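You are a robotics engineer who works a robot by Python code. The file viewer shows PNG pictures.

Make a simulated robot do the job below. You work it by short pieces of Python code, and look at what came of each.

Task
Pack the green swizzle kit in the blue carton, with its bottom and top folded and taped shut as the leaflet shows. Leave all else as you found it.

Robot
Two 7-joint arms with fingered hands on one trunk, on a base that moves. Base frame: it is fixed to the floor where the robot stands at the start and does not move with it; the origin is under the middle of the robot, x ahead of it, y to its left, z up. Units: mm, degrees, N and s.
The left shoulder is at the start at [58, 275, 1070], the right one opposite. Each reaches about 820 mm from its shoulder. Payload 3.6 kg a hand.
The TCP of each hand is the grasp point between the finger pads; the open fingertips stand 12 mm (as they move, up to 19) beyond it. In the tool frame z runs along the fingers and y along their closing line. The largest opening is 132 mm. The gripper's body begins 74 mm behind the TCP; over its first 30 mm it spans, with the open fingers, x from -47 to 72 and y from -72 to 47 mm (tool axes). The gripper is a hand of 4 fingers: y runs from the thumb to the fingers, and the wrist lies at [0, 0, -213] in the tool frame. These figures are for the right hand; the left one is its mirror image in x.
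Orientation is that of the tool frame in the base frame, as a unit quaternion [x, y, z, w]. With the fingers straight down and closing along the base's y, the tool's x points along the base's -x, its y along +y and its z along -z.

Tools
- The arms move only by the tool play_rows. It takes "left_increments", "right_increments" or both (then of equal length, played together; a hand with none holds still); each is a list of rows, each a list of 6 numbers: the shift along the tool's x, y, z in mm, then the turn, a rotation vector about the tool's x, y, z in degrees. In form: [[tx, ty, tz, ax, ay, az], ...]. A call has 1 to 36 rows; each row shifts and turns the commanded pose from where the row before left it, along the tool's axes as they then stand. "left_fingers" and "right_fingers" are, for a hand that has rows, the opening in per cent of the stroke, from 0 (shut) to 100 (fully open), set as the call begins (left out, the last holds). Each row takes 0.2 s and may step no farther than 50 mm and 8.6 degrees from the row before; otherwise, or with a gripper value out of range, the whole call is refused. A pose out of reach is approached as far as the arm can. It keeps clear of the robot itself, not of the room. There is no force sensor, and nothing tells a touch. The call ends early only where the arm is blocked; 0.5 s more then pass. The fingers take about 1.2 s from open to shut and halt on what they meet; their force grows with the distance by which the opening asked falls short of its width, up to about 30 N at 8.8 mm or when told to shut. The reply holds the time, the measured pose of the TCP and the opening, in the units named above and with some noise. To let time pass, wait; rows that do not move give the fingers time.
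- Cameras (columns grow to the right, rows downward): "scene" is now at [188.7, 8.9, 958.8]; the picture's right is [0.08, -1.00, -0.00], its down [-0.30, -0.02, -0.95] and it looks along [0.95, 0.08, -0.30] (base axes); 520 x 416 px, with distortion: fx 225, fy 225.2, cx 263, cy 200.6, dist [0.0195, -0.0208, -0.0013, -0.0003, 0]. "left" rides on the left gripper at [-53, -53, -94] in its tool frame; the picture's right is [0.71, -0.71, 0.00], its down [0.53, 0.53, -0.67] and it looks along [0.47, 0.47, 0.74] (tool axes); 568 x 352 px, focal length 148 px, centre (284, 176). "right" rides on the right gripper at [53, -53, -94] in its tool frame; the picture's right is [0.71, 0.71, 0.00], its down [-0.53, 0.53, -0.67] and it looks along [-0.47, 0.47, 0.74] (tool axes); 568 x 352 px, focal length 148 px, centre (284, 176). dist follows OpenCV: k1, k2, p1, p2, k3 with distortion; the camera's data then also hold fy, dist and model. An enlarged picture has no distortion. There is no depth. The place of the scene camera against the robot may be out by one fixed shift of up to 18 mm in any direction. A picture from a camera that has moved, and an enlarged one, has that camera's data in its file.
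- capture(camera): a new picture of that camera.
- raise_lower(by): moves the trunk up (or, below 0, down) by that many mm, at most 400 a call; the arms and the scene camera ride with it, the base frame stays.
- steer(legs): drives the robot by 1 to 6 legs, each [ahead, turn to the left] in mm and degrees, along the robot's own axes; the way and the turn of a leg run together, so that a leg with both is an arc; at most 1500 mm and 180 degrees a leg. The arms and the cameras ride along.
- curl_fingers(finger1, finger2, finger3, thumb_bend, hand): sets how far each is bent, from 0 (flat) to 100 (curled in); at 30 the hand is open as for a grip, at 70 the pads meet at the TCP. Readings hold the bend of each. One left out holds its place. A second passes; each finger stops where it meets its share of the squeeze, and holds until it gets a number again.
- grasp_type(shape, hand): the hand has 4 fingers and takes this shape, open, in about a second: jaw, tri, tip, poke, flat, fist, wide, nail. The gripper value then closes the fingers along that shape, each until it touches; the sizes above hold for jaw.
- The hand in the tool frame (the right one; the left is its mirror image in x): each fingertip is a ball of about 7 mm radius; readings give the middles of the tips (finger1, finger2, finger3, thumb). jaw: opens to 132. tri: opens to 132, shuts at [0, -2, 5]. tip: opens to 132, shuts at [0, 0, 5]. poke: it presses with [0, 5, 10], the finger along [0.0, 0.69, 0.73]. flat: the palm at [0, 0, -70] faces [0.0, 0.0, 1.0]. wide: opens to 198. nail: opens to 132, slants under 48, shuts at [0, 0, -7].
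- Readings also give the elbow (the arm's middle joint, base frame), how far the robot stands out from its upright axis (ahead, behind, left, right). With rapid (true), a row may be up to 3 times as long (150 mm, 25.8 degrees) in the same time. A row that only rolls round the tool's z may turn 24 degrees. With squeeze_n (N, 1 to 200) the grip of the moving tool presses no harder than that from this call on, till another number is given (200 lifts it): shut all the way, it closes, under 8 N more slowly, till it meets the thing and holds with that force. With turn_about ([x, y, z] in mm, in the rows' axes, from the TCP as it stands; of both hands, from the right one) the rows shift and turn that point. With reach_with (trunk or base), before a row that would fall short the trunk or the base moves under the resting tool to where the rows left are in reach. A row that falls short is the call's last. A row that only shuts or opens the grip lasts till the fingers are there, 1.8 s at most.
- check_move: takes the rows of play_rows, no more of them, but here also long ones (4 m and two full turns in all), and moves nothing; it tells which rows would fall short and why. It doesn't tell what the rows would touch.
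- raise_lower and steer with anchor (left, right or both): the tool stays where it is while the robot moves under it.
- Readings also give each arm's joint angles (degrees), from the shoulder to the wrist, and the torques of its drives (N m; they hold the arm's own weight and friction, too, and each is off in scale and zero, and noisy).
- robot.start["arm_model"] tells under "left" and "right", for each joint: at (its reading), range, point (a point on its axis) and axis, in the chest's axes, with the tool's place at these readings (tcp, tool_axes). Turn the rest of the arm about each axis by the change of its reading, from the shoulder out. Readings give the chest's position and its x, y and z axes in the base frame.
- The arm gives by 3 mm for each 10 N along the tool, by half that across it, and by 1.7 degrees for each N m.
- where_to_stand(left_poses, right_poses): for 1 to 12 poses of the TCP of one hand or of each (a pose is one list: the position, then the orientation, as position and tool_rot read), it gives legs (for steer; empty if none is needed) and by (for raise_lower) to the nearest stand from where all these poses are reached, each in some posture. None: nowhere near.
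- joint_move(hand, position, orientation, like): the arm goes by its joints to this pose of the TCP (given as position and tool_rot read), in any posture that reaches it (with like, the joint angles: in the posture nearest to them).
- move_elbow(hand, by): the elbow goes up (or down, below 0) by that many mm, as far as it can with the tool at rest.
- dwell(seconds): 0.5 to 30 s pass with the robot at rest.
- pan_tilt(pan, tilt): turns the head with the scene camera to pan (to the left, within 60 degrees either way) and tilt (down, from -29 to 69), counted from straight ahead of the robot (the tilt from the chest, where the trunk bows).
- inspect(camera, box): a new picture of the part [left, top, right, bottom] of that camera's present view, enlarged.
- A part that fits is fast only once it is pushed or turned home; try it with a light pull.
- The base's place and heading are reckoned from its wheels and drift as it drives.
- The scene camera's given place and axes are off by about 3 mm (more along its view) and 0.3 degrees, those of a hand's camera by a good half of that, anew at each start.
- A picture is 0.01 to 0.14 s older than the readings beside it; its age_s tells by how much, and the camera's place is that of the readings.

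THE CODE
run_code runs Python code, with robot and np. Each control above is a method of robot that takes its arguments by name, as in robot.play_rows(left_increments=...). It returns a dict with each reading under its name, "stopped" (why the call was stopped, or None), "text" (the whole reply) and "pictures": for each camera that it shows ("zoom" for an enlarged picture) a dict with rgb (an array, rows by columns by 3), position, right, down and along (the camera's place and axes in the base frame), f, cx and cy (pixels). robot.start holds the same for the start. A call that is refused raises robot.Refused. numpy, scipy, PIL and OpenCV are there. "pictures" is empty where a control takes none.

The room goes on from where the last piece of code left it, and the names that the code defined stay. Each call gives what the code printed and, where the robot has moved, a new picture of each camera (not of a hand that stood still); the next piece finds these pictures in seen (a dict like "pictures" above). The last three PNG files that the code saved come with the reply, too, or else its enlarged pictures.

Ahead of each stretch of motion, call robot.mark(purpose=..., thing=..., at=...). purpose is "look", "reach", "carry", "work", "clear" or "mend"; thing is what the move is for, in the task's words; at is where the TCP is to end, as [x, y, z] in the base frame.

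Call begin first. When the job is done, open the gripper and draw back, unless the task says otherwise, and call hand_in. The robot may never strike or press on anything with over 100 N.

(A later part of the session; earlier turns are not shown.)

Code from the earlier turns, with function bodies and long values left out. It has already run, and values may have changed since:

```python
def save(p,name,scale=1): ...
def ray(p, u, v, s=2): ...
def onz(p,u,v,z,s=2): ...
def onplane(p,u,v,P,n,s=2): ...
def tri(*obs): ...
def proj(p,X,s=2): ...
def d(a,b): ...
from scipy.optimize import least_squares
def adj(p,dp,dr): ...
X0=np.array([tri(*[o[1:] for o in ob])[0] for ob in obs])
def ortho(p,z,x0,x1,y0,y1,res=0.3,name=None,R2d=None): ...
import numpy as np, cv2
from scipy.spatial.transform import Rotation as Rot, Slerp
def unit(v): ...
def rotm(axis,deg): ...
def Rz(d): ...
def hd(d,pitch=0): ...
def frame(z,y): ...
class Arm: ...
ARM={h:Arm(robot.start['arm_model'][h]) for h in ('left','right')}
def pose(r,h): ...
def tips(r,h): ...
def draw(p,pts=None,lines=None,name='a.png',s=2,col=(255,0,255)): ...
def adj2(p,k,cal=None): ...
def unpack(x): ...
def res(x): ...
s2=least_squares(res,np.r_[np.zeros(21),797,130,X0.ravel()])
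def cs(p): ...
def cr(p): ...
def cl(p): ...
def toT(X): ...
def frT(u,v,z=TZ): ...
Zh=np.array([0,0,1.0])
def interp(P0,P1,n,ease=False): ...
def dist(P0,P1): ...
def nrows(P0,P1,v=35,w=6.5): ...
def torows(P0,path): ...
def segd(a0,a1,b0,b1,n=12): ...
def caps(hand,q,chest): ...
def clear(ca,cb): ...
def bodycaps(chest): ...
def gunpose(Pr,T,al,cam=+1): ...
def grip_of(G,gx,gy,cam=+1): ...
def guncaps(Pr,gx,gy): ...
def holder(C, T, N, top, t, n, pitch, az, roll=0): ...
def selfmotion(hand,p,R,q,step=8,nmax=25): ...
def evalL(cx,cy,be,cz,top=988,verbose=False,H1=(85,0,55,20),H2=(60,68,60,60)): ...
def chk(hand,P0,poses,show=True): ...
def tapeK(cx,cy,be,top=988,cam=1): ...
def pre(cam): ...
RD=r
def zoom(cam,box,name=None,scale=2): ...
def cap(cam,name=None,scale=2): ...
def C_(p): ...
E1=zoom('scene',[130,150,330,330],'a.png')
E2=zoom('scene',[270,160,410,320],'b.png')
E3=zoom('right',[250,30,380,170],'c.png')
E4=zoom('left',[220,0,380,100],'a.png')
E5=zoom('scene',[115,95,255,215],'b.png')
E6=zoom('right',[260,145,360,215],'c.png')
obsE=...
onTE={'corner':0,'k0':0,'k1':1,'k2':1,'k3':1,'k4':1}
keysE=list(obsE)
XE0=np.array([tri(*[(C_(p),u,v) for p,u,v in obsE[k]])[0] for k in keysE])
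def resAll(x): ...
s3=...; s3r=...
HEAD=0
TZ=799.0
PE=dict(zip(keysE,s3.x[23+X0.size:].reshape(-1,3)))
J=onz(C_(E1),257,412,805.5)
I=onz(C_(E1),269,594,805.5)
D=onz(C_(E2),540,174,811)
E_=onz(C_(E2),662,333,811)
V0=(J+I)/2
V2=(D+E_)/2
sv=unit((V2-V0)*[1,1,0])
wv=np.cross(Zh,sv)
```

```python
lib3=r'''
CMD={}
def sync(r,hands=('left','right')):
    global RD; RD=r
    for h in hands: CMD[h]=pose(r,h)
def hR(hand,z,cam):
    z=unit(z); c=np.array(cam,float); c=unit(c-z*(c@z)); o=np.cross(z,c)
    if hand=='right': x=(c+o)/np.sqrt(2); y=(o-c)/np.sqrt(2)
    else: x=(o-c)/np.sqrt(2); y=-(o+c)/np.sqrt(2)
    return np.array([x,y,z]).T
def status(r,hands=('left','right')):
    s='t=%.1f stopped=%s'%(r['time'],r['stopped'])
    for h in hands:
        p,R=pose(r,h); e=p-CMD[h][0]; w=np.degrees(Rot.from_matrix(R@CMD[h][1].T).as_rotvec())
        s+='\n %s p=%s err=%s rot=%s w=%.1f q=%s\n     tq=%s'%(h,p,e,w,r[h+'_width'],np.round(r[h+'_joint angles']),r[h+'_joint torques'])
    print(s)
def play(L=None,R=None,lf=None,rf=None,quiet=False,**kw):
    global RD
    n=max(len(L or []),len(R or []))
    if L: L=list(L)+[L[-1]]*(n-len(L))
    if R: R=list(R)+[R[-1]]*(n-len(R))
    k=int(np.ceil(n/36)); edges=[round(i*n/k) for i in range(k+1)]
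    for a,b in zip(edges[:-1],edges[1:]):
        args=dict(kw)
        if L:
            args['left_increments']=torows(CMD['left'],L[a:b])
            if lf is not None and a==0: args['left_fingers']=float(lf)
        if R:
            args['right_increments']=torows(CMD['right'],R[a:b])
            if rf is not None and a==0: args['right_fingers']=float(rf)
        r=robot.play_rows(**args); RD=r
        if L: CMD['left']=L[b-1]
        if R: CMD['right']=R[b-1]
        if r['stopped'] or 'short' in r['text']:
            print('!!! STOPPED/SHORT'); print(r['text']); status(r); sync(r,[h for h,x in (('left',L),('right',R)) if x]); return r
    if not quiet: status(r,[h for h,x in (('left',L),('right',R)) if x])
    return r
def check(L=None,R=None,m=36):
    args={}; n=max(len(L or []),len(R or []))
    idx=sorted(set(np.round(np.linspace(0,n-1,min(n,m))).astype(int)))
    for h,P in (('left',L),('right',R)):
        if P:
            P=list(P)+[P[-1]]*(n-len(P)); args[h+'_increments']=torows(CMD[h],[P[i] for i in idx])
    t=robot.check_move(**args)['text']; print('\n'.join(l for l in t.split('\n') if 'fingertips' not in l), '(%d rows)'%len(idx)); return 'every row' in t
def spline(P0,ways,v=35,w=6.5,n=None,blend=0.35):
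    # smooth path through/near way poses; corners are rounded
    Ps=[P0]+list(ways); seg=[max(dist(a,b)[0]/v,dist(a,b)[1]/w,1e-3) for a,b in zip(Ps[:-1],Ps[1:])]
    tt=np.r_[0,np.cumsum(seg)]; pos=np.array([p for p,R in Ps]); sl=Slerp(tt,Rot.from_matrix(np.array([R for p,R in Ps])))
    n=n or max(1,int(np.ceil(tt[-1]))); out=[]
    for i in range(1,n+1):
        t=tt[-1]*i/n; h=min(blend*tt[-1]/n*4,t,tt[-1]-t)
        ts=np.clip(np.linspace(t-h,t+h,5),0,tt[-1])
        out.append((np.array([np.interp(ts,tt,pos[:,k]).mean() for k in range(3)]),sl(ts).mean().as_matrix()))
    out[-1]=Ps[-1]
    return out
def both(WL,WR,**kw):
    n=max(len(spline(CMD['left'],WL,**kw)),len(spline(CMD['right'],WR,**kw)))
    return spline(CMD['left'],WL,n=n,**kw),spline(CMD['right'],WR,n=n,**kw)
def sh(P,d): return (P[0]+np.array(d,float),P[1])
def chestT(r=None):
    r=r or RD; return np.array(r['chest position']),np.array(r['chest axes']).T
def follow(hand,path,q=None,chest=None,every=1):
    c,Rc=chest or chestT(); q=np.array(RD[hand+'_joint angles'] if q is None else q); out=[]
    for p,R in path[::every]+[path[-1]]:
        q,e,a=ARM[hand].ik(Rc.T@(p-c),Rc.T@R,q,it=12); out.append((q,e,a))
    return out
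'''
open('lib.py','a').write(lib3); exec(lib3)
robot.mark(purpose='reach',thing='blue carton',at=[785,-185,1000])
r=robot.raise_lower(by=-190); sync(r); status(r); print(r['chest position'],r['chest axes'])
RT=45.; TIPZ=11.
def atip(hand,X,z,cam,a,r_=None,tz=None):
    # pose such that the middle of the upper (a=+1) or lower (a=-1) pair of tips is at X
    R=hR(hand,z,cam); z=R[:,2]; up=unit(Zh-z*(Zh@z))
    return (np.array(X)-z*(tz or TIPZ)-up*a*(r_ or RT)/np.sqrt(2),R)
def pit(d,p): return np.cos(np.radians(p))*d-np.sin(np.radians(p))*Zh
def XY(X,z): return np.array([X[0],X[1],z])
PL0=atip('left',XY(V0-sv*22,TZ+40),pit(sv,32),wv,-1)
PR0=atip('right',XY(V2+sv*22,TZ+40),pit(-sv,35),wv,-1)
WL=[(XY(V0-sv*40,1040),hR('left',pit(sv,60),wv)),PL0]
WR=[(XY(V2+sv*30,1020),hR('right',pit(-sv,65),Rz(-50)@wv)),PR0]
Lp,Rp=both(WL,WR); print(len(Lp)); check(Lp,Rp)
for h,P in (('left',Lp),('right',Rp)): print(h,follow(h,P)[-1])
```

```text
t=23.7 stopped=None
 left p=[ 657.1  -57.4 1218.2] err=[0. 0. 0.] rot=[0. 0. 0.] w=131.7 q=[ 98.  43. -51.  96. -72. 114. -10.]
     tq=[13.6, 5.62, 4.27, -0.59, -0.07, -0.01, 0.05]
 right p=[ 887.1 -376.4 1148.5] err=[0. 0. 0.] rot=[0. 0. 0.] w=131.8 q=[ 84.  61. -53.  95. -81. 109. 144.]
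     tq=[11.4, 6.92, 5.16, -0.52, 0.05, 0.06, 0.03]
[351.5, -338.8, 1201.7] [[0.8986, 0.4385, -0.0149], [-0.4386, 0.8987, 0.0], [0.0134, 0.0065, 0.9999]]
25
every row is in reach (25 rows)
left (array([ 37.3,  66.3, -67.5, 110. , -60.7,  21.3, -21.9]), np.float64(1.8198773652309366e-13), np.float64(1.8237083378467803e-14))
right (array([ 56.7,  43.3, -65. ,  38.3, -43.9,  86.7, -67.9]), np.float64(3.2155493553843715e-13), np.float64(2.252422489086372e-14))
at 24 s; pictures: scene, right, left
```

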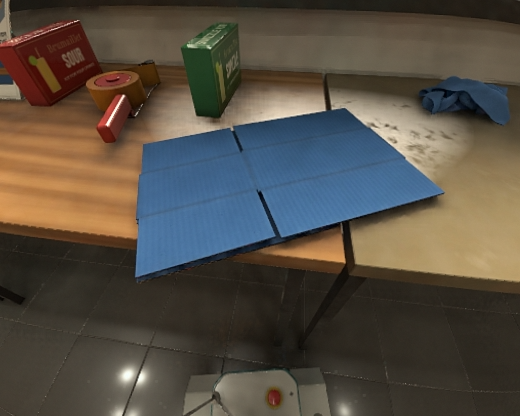

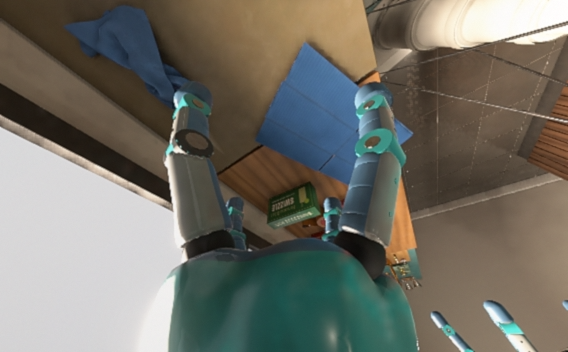

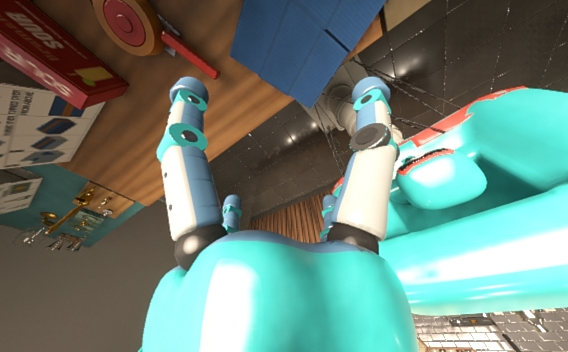

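```python
r=robot.raise_lower(by=-70); sync(r)
robot.pan_tilt(pan=0,tilt=24)
WL=[(XY(V0-sv*40,1020),hR('left',pit(sv,60),wv)),PL0]
WR=[(XY(V2+sv*30,990),hR('right',pit(-sv,65),Rz(-60)@wv)),PR0]
Lp,Rp=both(WL,WR)
if check(Lp,Rp):
    robot.mark(purpose='reach',thing='folded edges of the blue carton',at=[float(x) for x in PR0[0]])
    r=play(Lp,Rp,lf=58,rf=58)
    print(r['left_fingertips'],r['right_fingertips'],r['left_bend'],r['chest position'])
    print(tips(r,'left'),tips(r,'right'))
```

```text
every row is in reach (25 rows)
t=32.4 stopped=None
 left p=[630.5 -15.2 873. ] err=[-1.6 -0.8  1.2] rot=[ 0.1  0.1 -0.2] w=75.7 q=[ 33.  70. -50. 120. -76.  31.   0.]
     tq=[9.35, 8.66, 4.26, 2.54, 0.14, -0.32, 0.08]
 right p=[ 931.6 -363.2  870.8] err=[ 0.8 -1.2 -0.6] rot=[ 0.   0.  -0.1] w=76.5 q=[ 50.  47. -36.  56. -63.  94. -50.]
     tq=[12.47, 11.65, 4.28, 2.02, 0.41, 0.04, 0.03]
[[-45.3, 0.5, 5.4], [0.1, 44.7, 5.2], [45.3, -0.4, 4.1], [0.2, -45.3, 4.6]] [[44.8, 0.6, 5.0], [0.1, 45.3, 4.9], [-44.4, -0.1, 4.9], [0.1, -45.4, 4.3]] [47.0, 47.0, 47.0, 47.0] [355.9, -335.3, 1128.1]
[[646.4  15.  842.7]
 [598.4 -26.3 843.5]
 [619.8 -51.5 898.2]
 [668.4 -10.5 897.8]] [[ 964.6 -353.7  841.6]
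 [ 916.7 -394.9  841.7]
 [ 893.5 -366.9  893.8]
 [ 941.8 -325.7  894.6]]
at 32 s; pictures: scene, right, left
```

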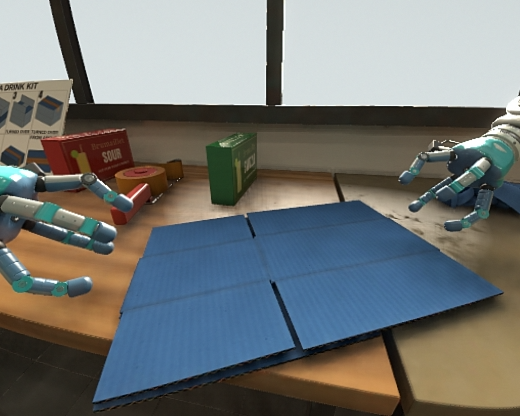

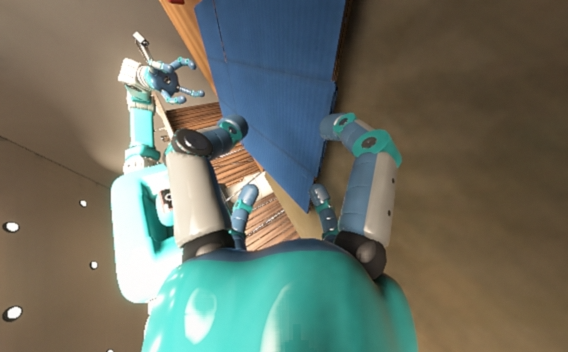

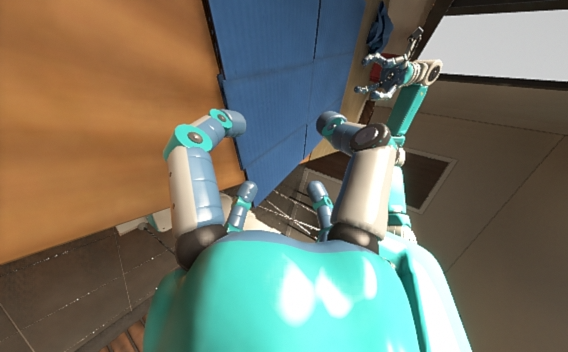

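```python
F1=zoom('scene',[0,165,170,340],'a.png')
F2=zoom('right',[270,50,410,230],'b.png')
F3=zoom('left',[150,50,290,230],'c.png')
F4=zoom('scene',[350,130,520,310])
for p,n,h in ((F1,'a.png','left'),(F2,'b.png','right'),(F3,'c.png','left')):
    draw(C_(p),list(tips(RD,h))+[J,I,D,E_],name=n)
```

```text
at 32 s; pictures: a.png, b.png, c.png
```

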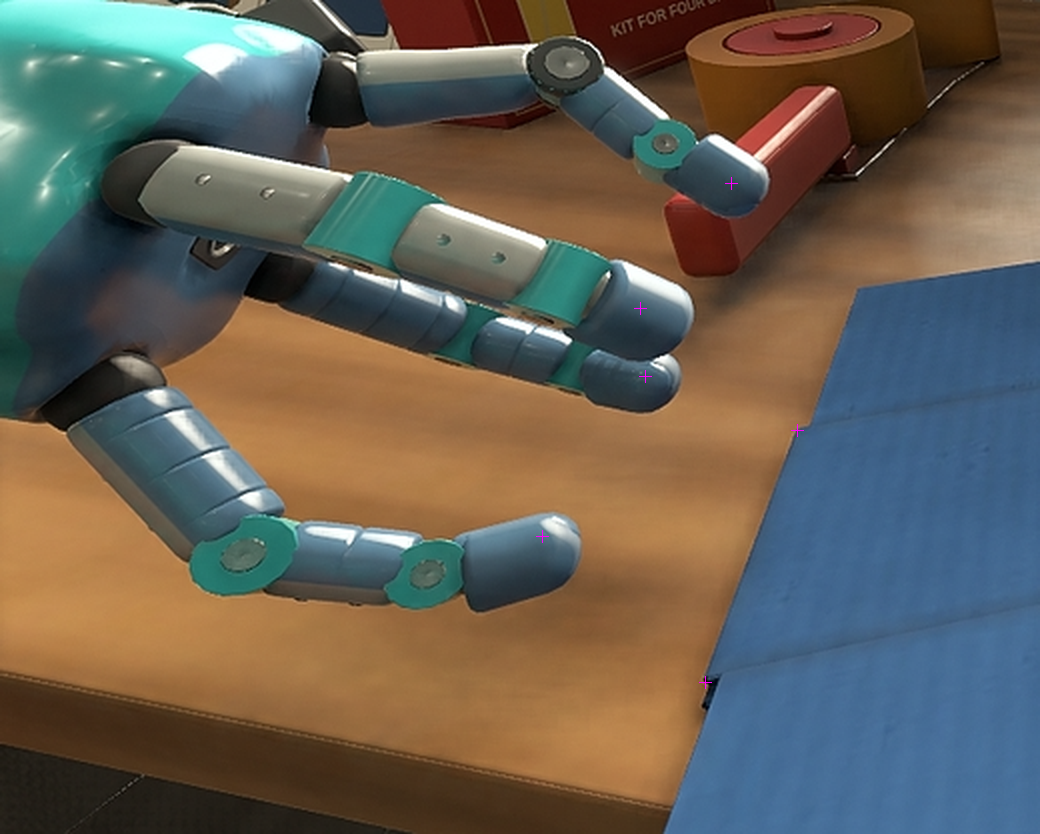

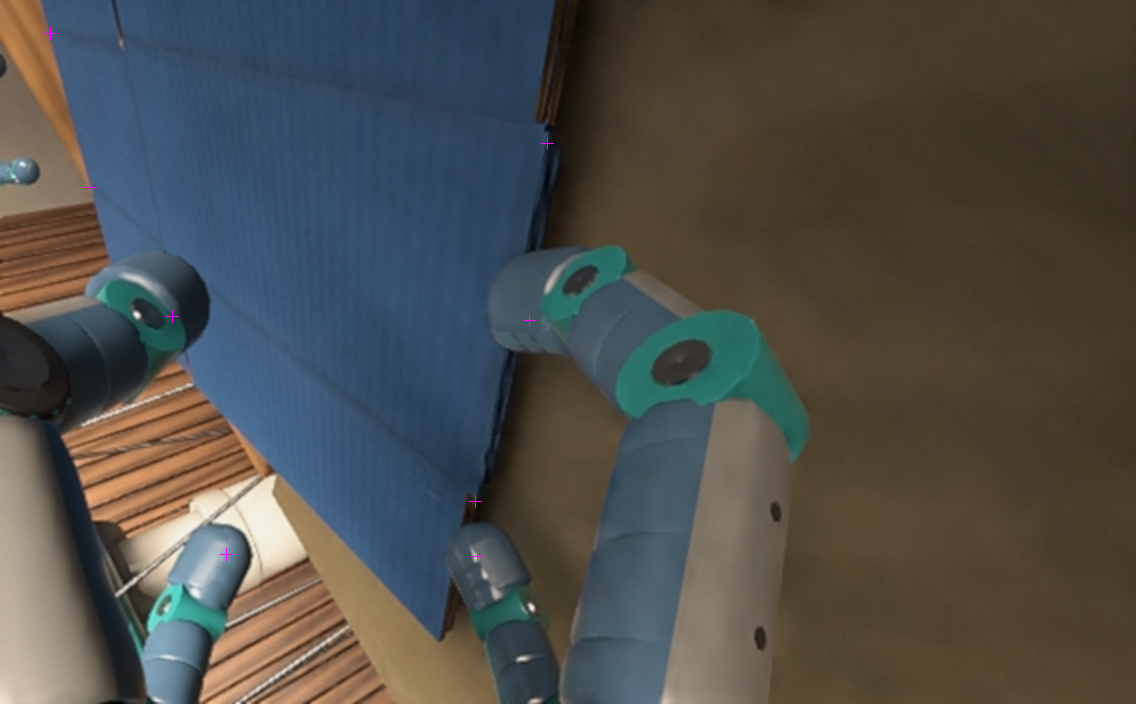

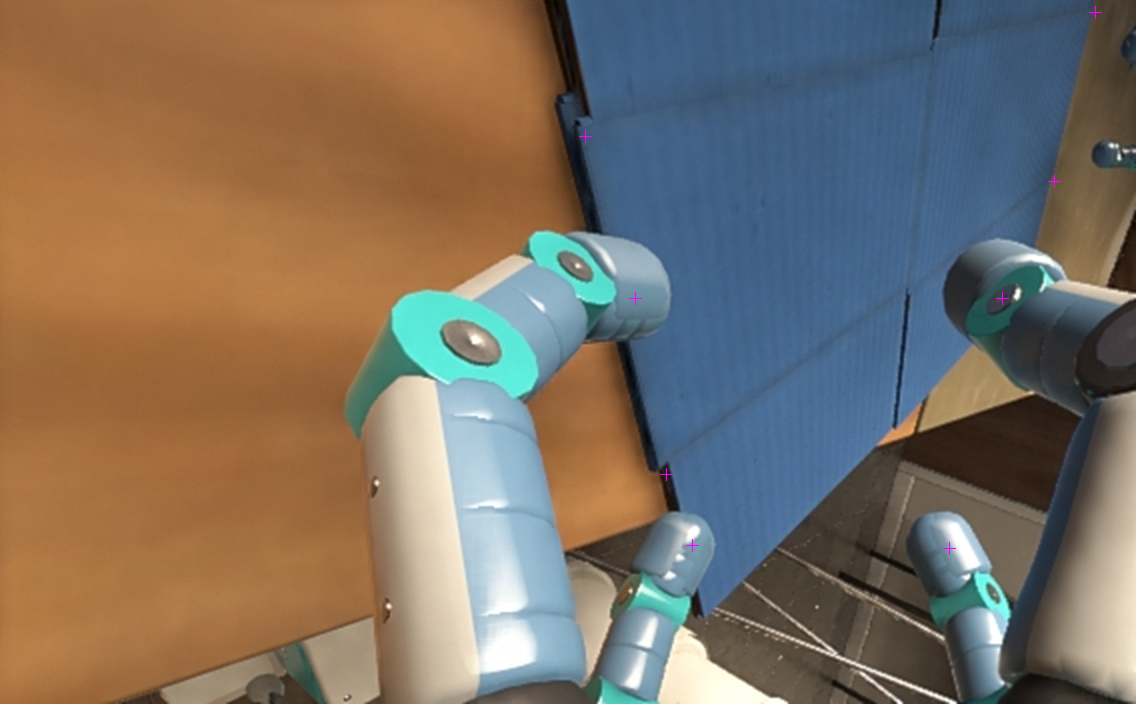

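```python
save(F4,'a.png',2)
print('J top',tri((C_(F1),800,428),(C_(F3),581,118),(C_(E1),257,412)))
print('J bot',tri((C_(F3),556,98),(C_(E4),324,481)))
print('I top',tri((C_(F1),708,678),(C_(F3),660,466),(C_(E1),269,594)))
print('D top',tri((C_(F2),547,124),(C_(E2),540,174)))
print('E top',tri((C_(F2),470,497),(C_(E2),662,333)))
print('F top',tri((C_(F2),439,640),(C_(E2),782,503)))
print('sFi',tri((C_(F2),121,47),(C_(F3),933,50),(C_(E1),598,317)))
print('sNi',tri((C_(F3),906,290),(C_(E1),650,481),(C_(E3),695,406)))
p,R=pose(RD,'left')
# finger2 (+y): side face is at tool x = +-9
for uv in [(243,555),(427,573)]:
    for sx in (9,-9): print(uv,sx,R.T@(onplane(C_(F1),*uv,p+R[:,0]*sx,R[:,0])-p))
for uv in [(565,63),(665,145)]:
    print('thumb',R.T@(onplane(C_(F1),*uv,p+R[:,0]*9,R[:,0])-p))
for uv in [(471,342),(575,266)]:
    print('f1',R.T@(onplane(C_(F3),*uv,p-R[:,1]*9,R[:,1])-p))
print(R)
```

```text
J top (array([678.9,   6.7, 804.3]), [0.2, 1.0, 1.2])
J bot (array([680.4,   8.9, 799.4]), [1.4, 1.4])
I top (array([607.3, -54.6, 803.5]), [0.6, 0.6, 0.9])
D top (array([ 962.8, -317.7,  810.5]), [1.6, 1.6])
E top (array([ 882.9, -384.6,  811.7]), [0.9, 0.9])
F top (array([ 815.9, -438. ,  810.7]), [0.4, 0.4])
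sFi (array([ 788.9, -120.8,  811.4]), [1.9, 1.1, 1.5])
sNi (array([ 714.9, -183.6,  809.2]), [1.6, 0.4, 1.9])
(243, 555) 9 [  9.   58.9 -37.8]
(243, 555) -9 [ -9.   59.8 -41.7]
(427, 573) 9 [ 9.  55.8 -9.5]
(427, 573) -9 [ -9.   56.4 -11.7]
thumb [  9.  -56.4 -38.8]
thumb [  9.  -46.  -11.7]
f1 [-57.6  -9.  -40.8]
f1 [-54.9  -9.  -15.7]
[[-0.3 -0.8  0.5]
 [-0.7 -0.2 -0.6]
 [ 0.6 -0.6 -0.5]]
at 32 s; pictures: a.png
```

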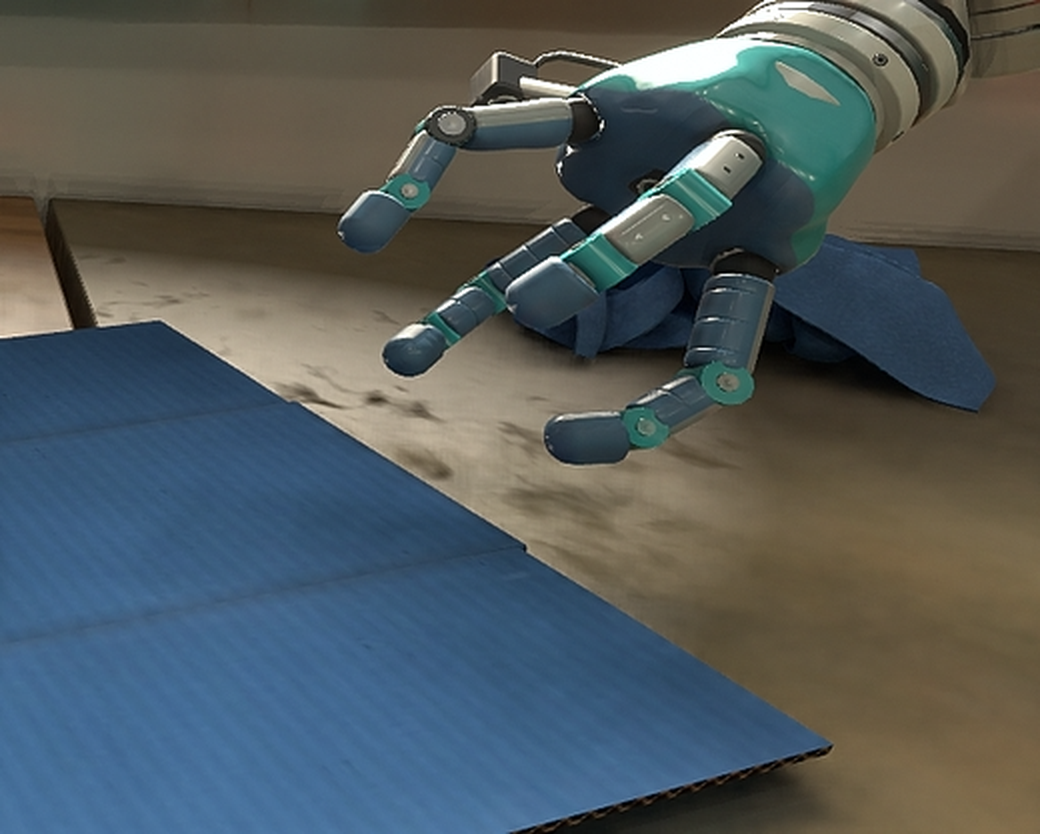

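```python
TZ=798.; TIPZ=5.
V0=np.array([643.0,-24.0,801.]); V2=np.array([922.9,-351.2,808.]); sv=unit((V2-V0)*[1,1,0]); wv=np.cross(Zh,sv)
SPAN=(V2-V0)@sv; Wc=171.; Lc=SPAN-Wc; print(SPAN)
def SZ(s_,z_): return XY(V0+sv*s_,z_)
def Lpose(th):
    t=np.radians(th)
    if th<=52: return atip('left',SZ(-7,805.5),pit(sv,38),wv,-1)
    p=38+max(0,th-90)*7/25
    return atip('left',SZ(63.2*np.cos(t)-8.5*np.sin(t),801+63.2*np.sin(t)+8.5*np.cos(t)),pit(sv,p),wv,+1)
def Rpose(th,ov=3.5):
    t=np.radians(th); v=np.array([Lc+Wc*np.cos(t),801+Wc*np.sin(t)])
    c1=v+[7-ov,0]; c2=v-16*np.array([np.cos(t),np.sin(t)])+8.5*np.array([np.sin(t),-np.cos(t)])
    f=np.clip((th-40)/40,0,1); c=c1*(1-f)+c2*f
    return atip('right',SZ(*c),pit(-sv,38+max(0,th-70)*0.25),wv,-1)
# small constant offsets seen between commanded and reached pose
eL=pose(RD,'left')[0]-CMD['left'][0]; eR=pose(RD,'right')[0]-CMD['right'][0]; print(eL,eR)
Lp=interp(CMD['left'],sh(Lpose(0),-sv*6+Zh*2),3,True); Lp+=interp(Lp[-1],sh(Lpose(0),-eL*0.5),3)
Rp=interp(CMD['right'],Rpose(2.2,-8),3,True); Rp+=interp(Rp[-1],Rpose(2.2,-1),3)
ths=[2.2,3,5,7.5,10,13,16,19,22,25]
Rp2=[Rpose(t,ov) for t,ov in zip(ths,[2,3.5]+[3.5]*8)]
full=[Rpose(t) for t in range(30,120,10)]
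if check(Lp+[Lp[-1]]*10+[Lpose(t) for t in range(30,120,10)],Rp+Rp2+full):
    robot.mark(purpose='reach',thing='folded edges of the blue carton',at=[float(x) for x in Rp[-1][0]])
    r=play(Lp,Rp); print(tips(r,'left'),tips(r,'right'))
    F2=zoom('right',[270,50,410,230],'b.png'); F3=zoom('left',[150,50,290,230],'c.png')
```

```text
430.5854735125188
[-1.6 -0.8  1.2] [ 0.8 -1.2 -0.6]
every row is in reach (25 rows)
t=34.1 stopped=None
 left p=[647.8 -30.  836.2] err=[-1.6  0.2  3.1] rot=[ 0.3  0.  -0.1] w=75.6 q=[ 40.  65. -59. 118. -90.  31.  13.]
     tq=[9.55, 7.86, 3.3, 1.94, -0.14, 0.04, 0.04]
 right p=[ 918.  -346.   835.1] err=[ 0.2 -0.7 -0.6] rot=[ 0.3 -0.1  0.1] w=76.4 q=[ 49.  45. -38.  58. -66.  89. -49.]
     tq=[11.0, 10.74, 3.7, 2.1, 0.22, 0.04, 0.03]
[[661.3   0.9 808.6]
 [613.7 -38.7 808.7]
 [638.7 -68.3 859. ]
 [687.3 -27.2 858.7]] [[ 952.1 -337.5  806.8]
 [ 904.1 -378.   807. ]
 [ 879.1 -348.9  856.8]
 [ 927.3 -307.6  857.9]]
at 34 s; pictures: scene, right, left, b.png, c.png
```

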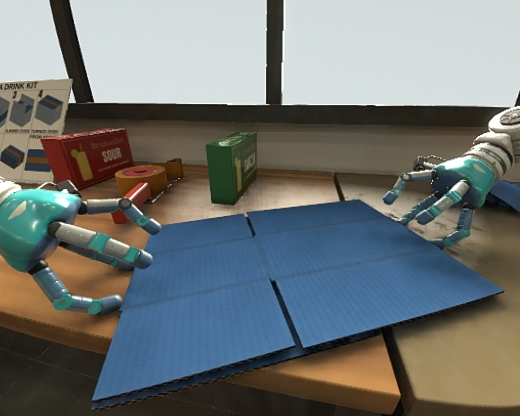

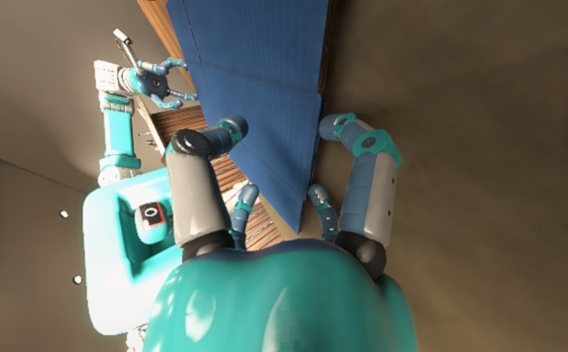

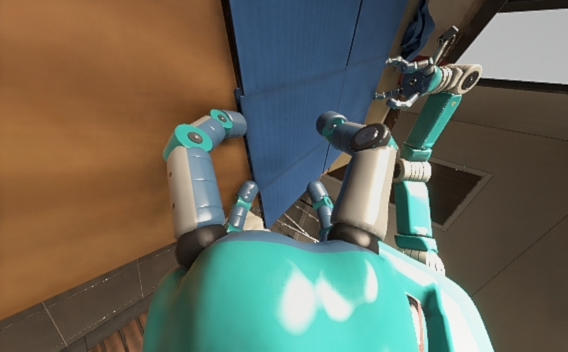

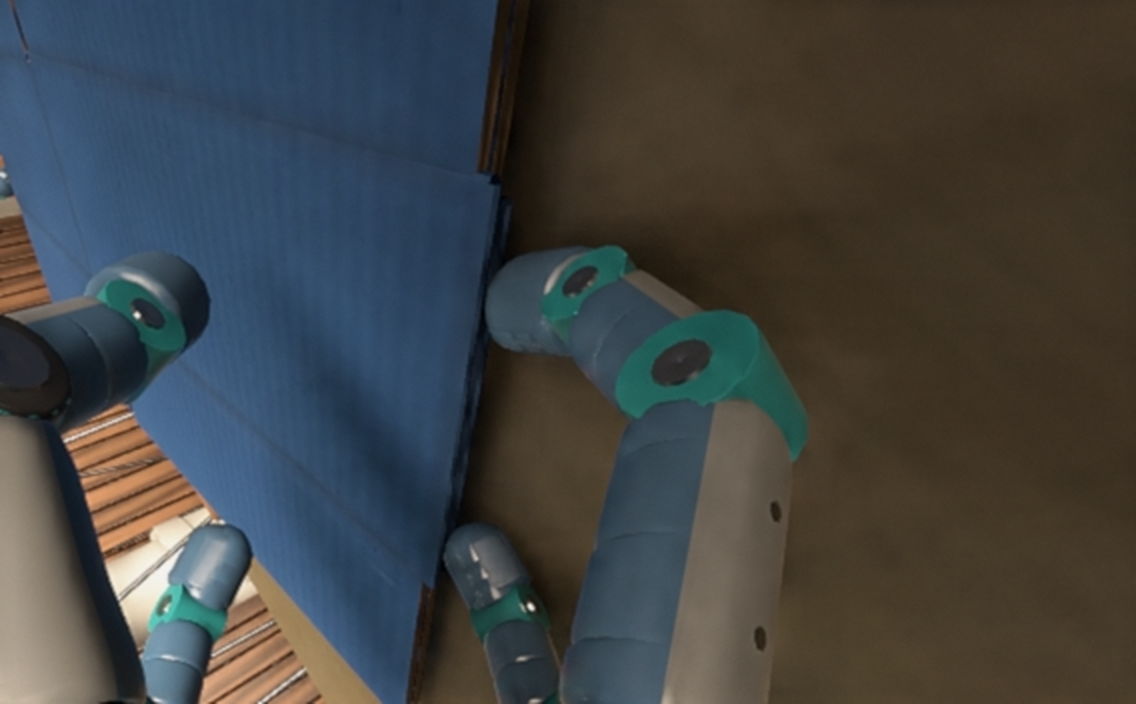

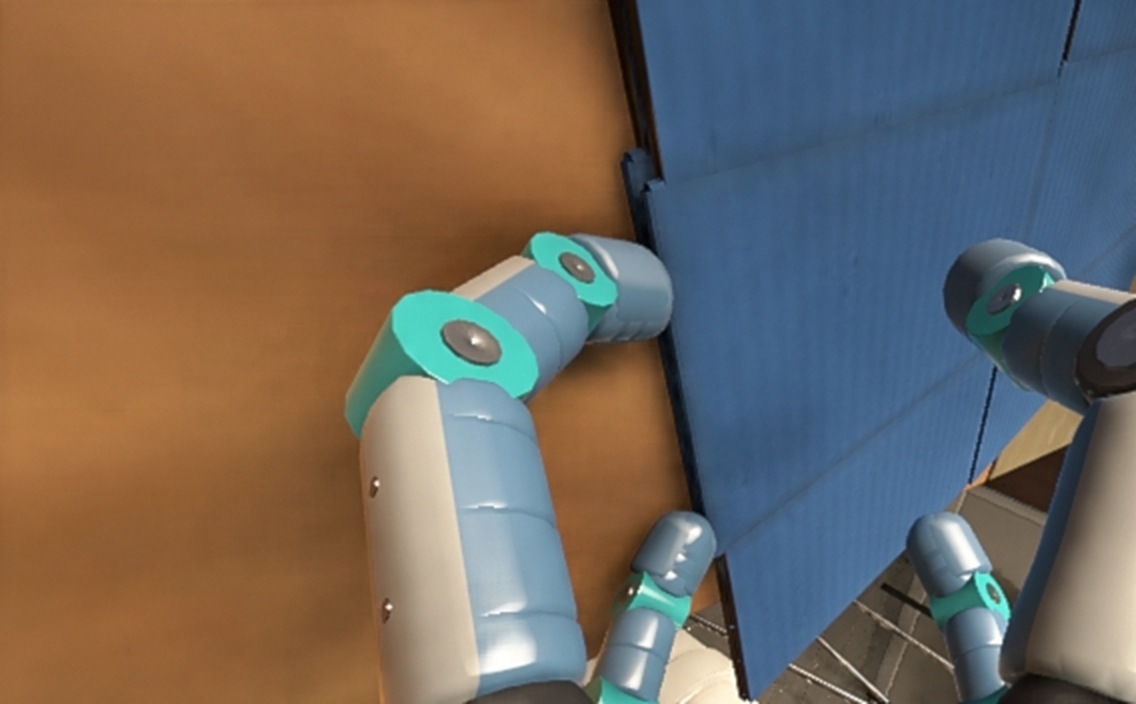

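```python
G1=zoom('scene',[50,270,150,340],'a.png')
G2=zoom('scene',[390,200,480,270],'b.png')
print(RD['left_fingertips'],RD['left_bend'],RD['right_fingertips'])
for h in ('left','right'): print([(round((t-V0)@sv,1),round((t-V0)@wv,1),round(t[2],1)) for t in tips(RD,h)])
print('J',tri((C_(F1),800,428),(C_(F3),646,185)),'D',tri((C_(F2),490,175),(C_(E2),540,174)),'E',tri((C_(F2),424,584),(C_(E2),662,333)))
```

```text
[[-43.2, 0.4, 5.6], [0.3, 44.4, 4.8], [45.3, -0.4, 4.1], [0.2, -45.3, 4.6]] [47.0, 48.0, 47.0, 47.0] [[44.8, 0.6, 5.0], [-0.1, 44.5, 5.1], [-44.4, -0.1, 4.9], [0.1, -45.4, 4.3]]
[(np.float64(-7.0), np.float64(30.1), np.float64(808.6)), (np.float64(-7.9), np.float64(-31.8), np.float64(808.7)), (np.float64(30.9), np.float64(-32.1), np.float64(859.0)), (np.float64(31.2), np.float64(31.6), np.float64(858.7))]
[(np.float64(439.1), np.float64(31.1), np.float64(806.8)), (np.float64(438.7), np.float64(-31.7), np.float64(807.0)), (np.float64(400.3), np.float64(-31.8), np.float64(856.8)), (np.float64(400.4), np.float64(31.7), np.float64(857.9))]
J (array([678.5,   6.9, 804.2]), [0.6, 0.6]) D (array([ 962.7, -317.9,  810.3]), [1.3, 1.3]) E (array([ 883.1, -384.7,  811.3]), [0.8, 0.8])
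at 34 s; pictures: a.png, b.png
```

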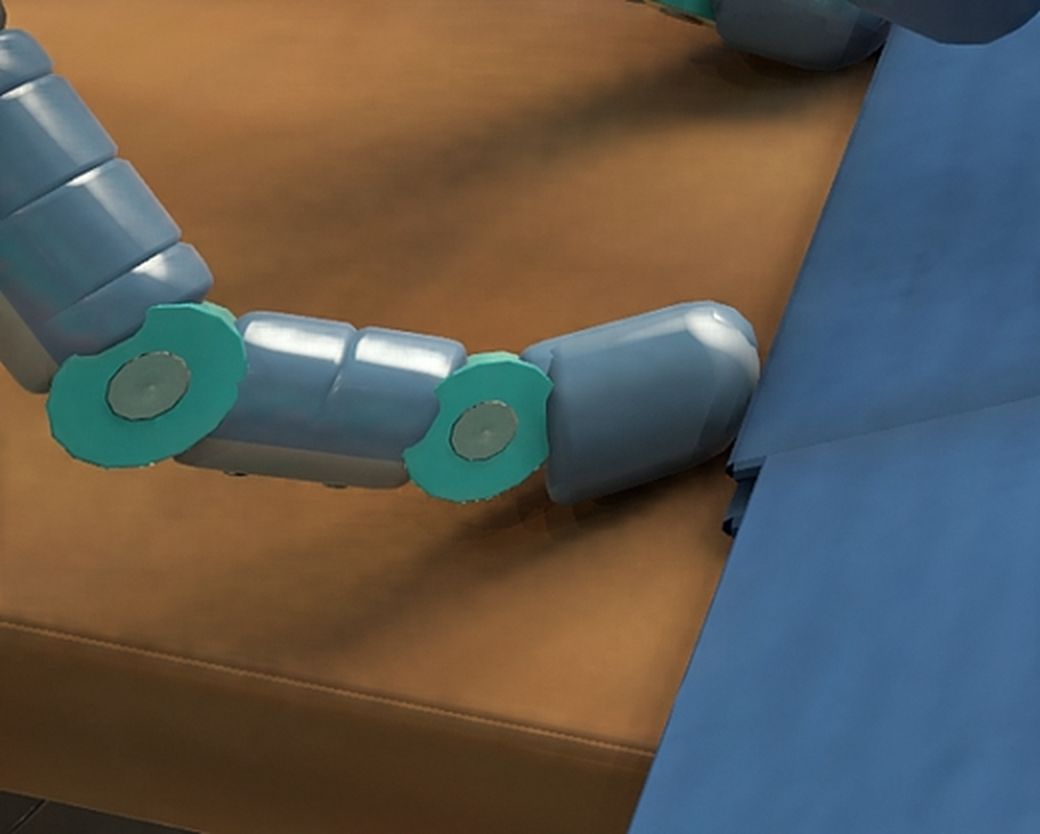

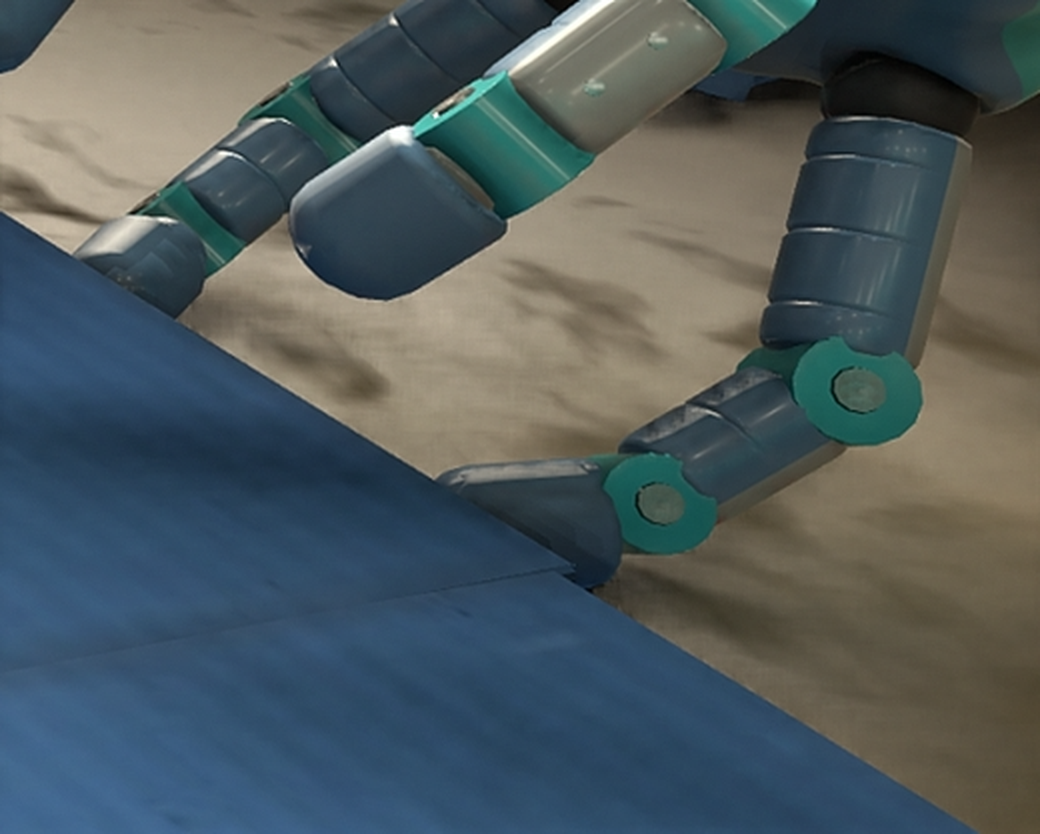

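```python
ths=[2.2,3,5,7.5,10,13,16,19,22,25]
Rp2=[Rpose(t,ov) for t,ov in zip(ths,[3,5]+[5.5]*8)]
robot.mark(purpose='work',thing='open the blue carton',at=[float(x) for x in Rp2[-1][0]])
r=play(None,Rp2); status(r)
for h in ('left','right'): print([(round((t-V0)@sv,1),round((t-V0)@wv,1),round(t[2],1)) for t in tips(RD,h)])
cap('scene','a.png');F2=zoom('right',[270,50,410,230],'b.png'); F3=zoom('left',[150,50,290,230],'c.png')
```

```text
t=36.6 stopped=None
 right p=[ 908.4 -332.6  901.1] err=[ 5.1 -4.3 -0.3] rot=[-0.5 -0.6 -0.7] w=77.2 q=[ 51.  50. -36.  70. -65.  89. -38.]
     tq=[12.81, 1.79, 3.69, 4.32, 1.47, -0.15, 0.02]
t=36.6 stopped=None
 left p=[646.9 -27.  835.5] err=[-2.5  3.2  2.4] rot=[0.7 0.4 0.1] w=76.1 q=[ 40.  66. -59. 118. -90.  32.  13.]
     tq=[9.81, 5.14, 2.99, 3.32, -0.07, -0.71, 0.0]
 right p=[ 908.4 -332.6  901.1] err=[ 5.1 -4.3 -0.3] rot=[-0.5 -0.6 -0.7] w=77.2 q=[ 51.  50. -36.  70. -65.  89. -38.]
     tq=[12.81, 1.79, 3.69, 4.32, 1.47, -0.15, 0.02]
[(np.float64(-11.4), np.float64(33.2), np.float64(808.2)), (np.float64(-11.0), np.float64(-30.5), np.float64(807.4)), (np.float64(28.3), np.float64(-30.7), np.float64(858.0)), (np.float64(28.5), np.float64(32.9), np.float64(857.8))]
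[(np.float64(424.1), np.float64(33.7), np.float64(872.1)), (np.float64(422.8), np.float64(-31.9), np.float64(872.0)), (np.float64(383.1), np.float64(-30.0), np.float64(922.5)), (np.float64(384.0), np.float64(33.5), np.float64(923.5))]
at 37 s; pictures: scene, right, a.png, b.png, c.png
```

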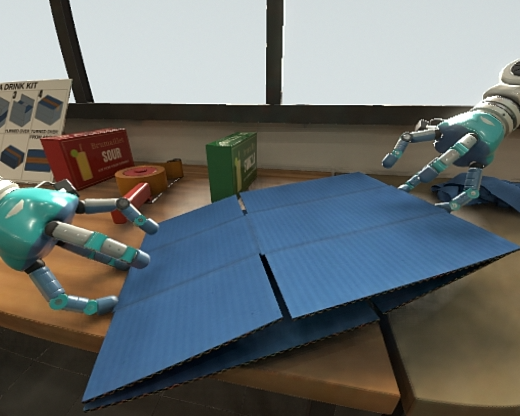

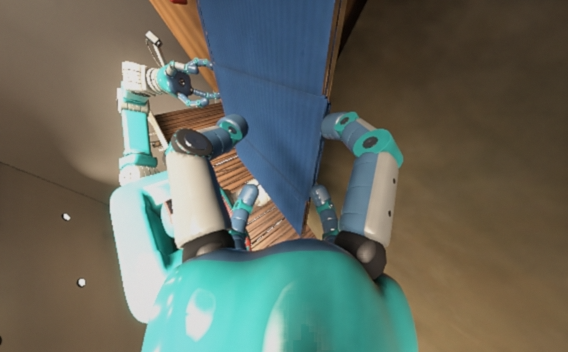

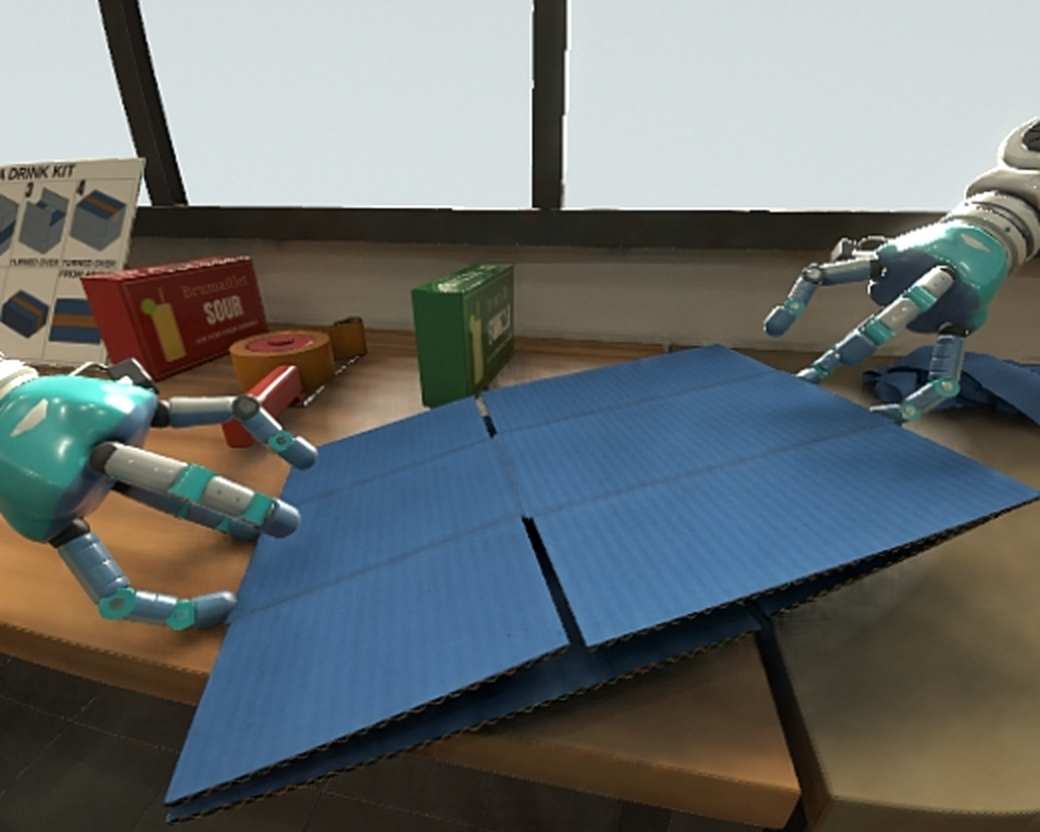

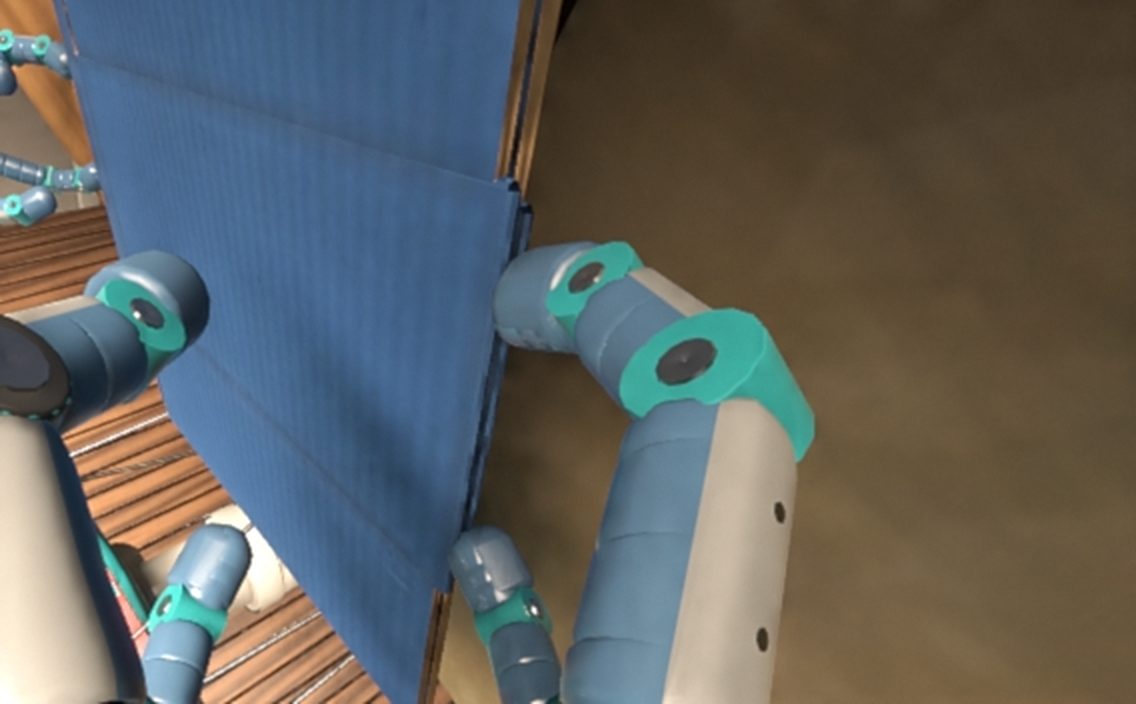

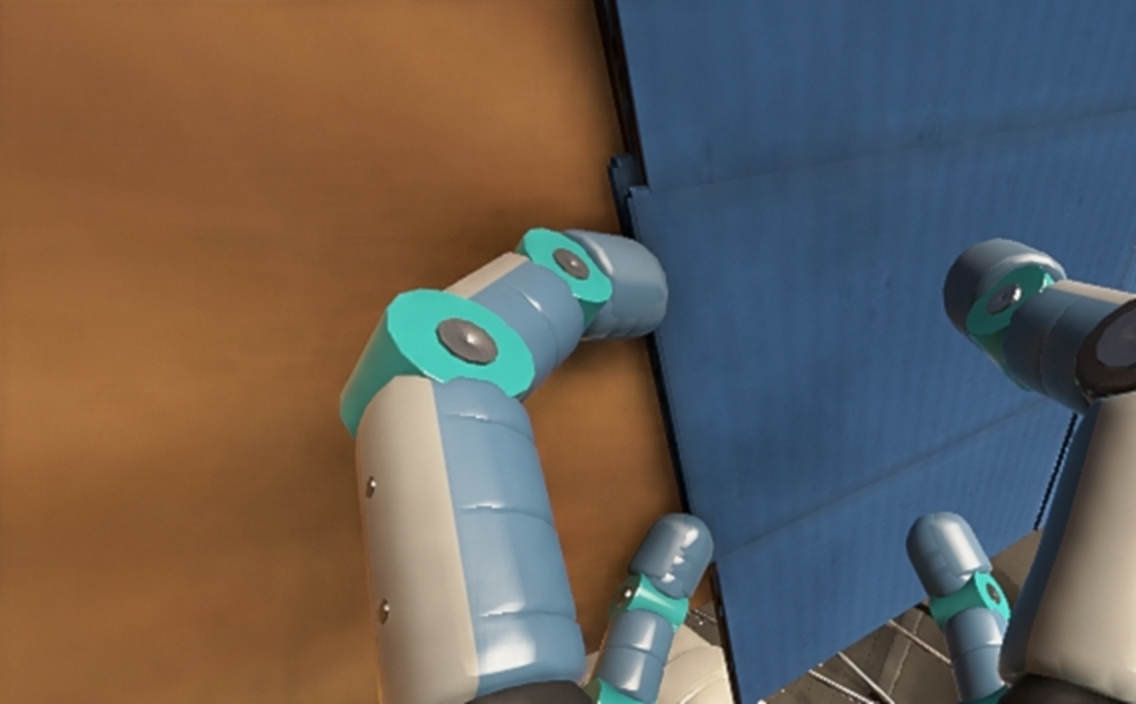

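```python
def force(hand,r1,r0):
    # external force on the hand from torque change r0->r1 (rough)
    c,Rc=chestT(r1); p,R,P,A=ARM[hand].fk(r1[hand+'_joint angles'])
    J=np.cross(A,p-P)/1000; dt=np.array(r1[hand+'_joint torques'])-np.array(r0)
    return Rc@np.linalg.lstsq(J,-dt,rcond=None)[0]
def swz(F): return np.array([F@sv,F@wv,F[2]])
print('right',swz(force('right',RD,[12.47,11.65,4.28,2.02,0.41,0.04,0.03])),'left',swz(force('left',RD,[9.55,7.86,3.3,1.94,-0.14,0.04,0.04])))
Q=cap('scene')
def nearpt(p,u,v,w=-135): 
    X=onplane(C_(p),u,v,V0+wv*w,wv); return np.array([(X-V0)@sv,X[2]])
for n,uv in dict(V0t=(165,802),V0b=(170,821),V3a=(570,645),V3b=(586,646),V1=(760,628),V2=(1039,494)).items(): print(n,nearpt(Q,*uv))
```

```text
right [17.1 -5.7  4.8] left [-6.6  1.   1.6]
V0t [ -0.4 811.4]
V0b [ -2.8 798.5]
V3a [154.9 847.9]
V3b [162. 845.]
V1 [250.3 828.7]
V2 [411.4 875. ]
at 37 s; pictures: none, as the robot has not moved
```

```python
TQ0={'right':[12.47,11.65,4.28,2.02,0.41,0.04,0.03],'left':[9.55,7.86,3.3,1.94,-0.14,0.04,0.04]}
def rep():
    for h in ('left','right'):
        print(h,[(float(round((t-V0)@sv,1)),float(round((t-V0)@wv,1)),float(round(t[2],1))) for t in tips(RD,h)],'err',swz(pose(RD,h)[0]-CMD[h][0]),'F',swz(force(h,RD,TQ0[h])))
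Rp2=[Rpose(t,5.5) for t in [27,29.5,32,35,38,41,44,47,50]]
robot.mark(purpose='work',thing='open the blue carton',at=[float(x) for x in Rp2[-1][0]])
r=play(None,Rp2); rep()
Q=cap('scene','a.png');F2=zoom('right',[270,50,410,230],'b.png'); F3=zoom('left',[150,50,290,230],'c.png')
```

```text
t=39.2 stopped=None
 right p=[ 873.7 -295.1  954.8] err=[ 0.6 -2.1 -0.9] rot=[ 0.  -0.2 -0.1] w=76.1 q=[ 54.  50. -36.  80. -63.  86. -26.]
     tq=[12.1, 8.29, 5.28, 1.62, 0.52, -0.12, -0.02]
left [(-9.4, 33.0, 807.6), (-8.7, -31.4, 807.9), (30.3, -31.7, 858.8), (30.5, 31.9, 858.6)] err [-1.9 -0.7  3. ] F [-3.8 -0.3  4. ]
right [(370.8, 30.5, 926.9), (370.9, -31.2, 927.7), (332.7, -32.3, 976.5), (332.9, 31.2, 977.4)] err [ 1.9 -0.9 -0.9] F [ 5.2 -4.4  1.9]
at 39 s; pictures: scene, right, a.png, b.png, c.png
```

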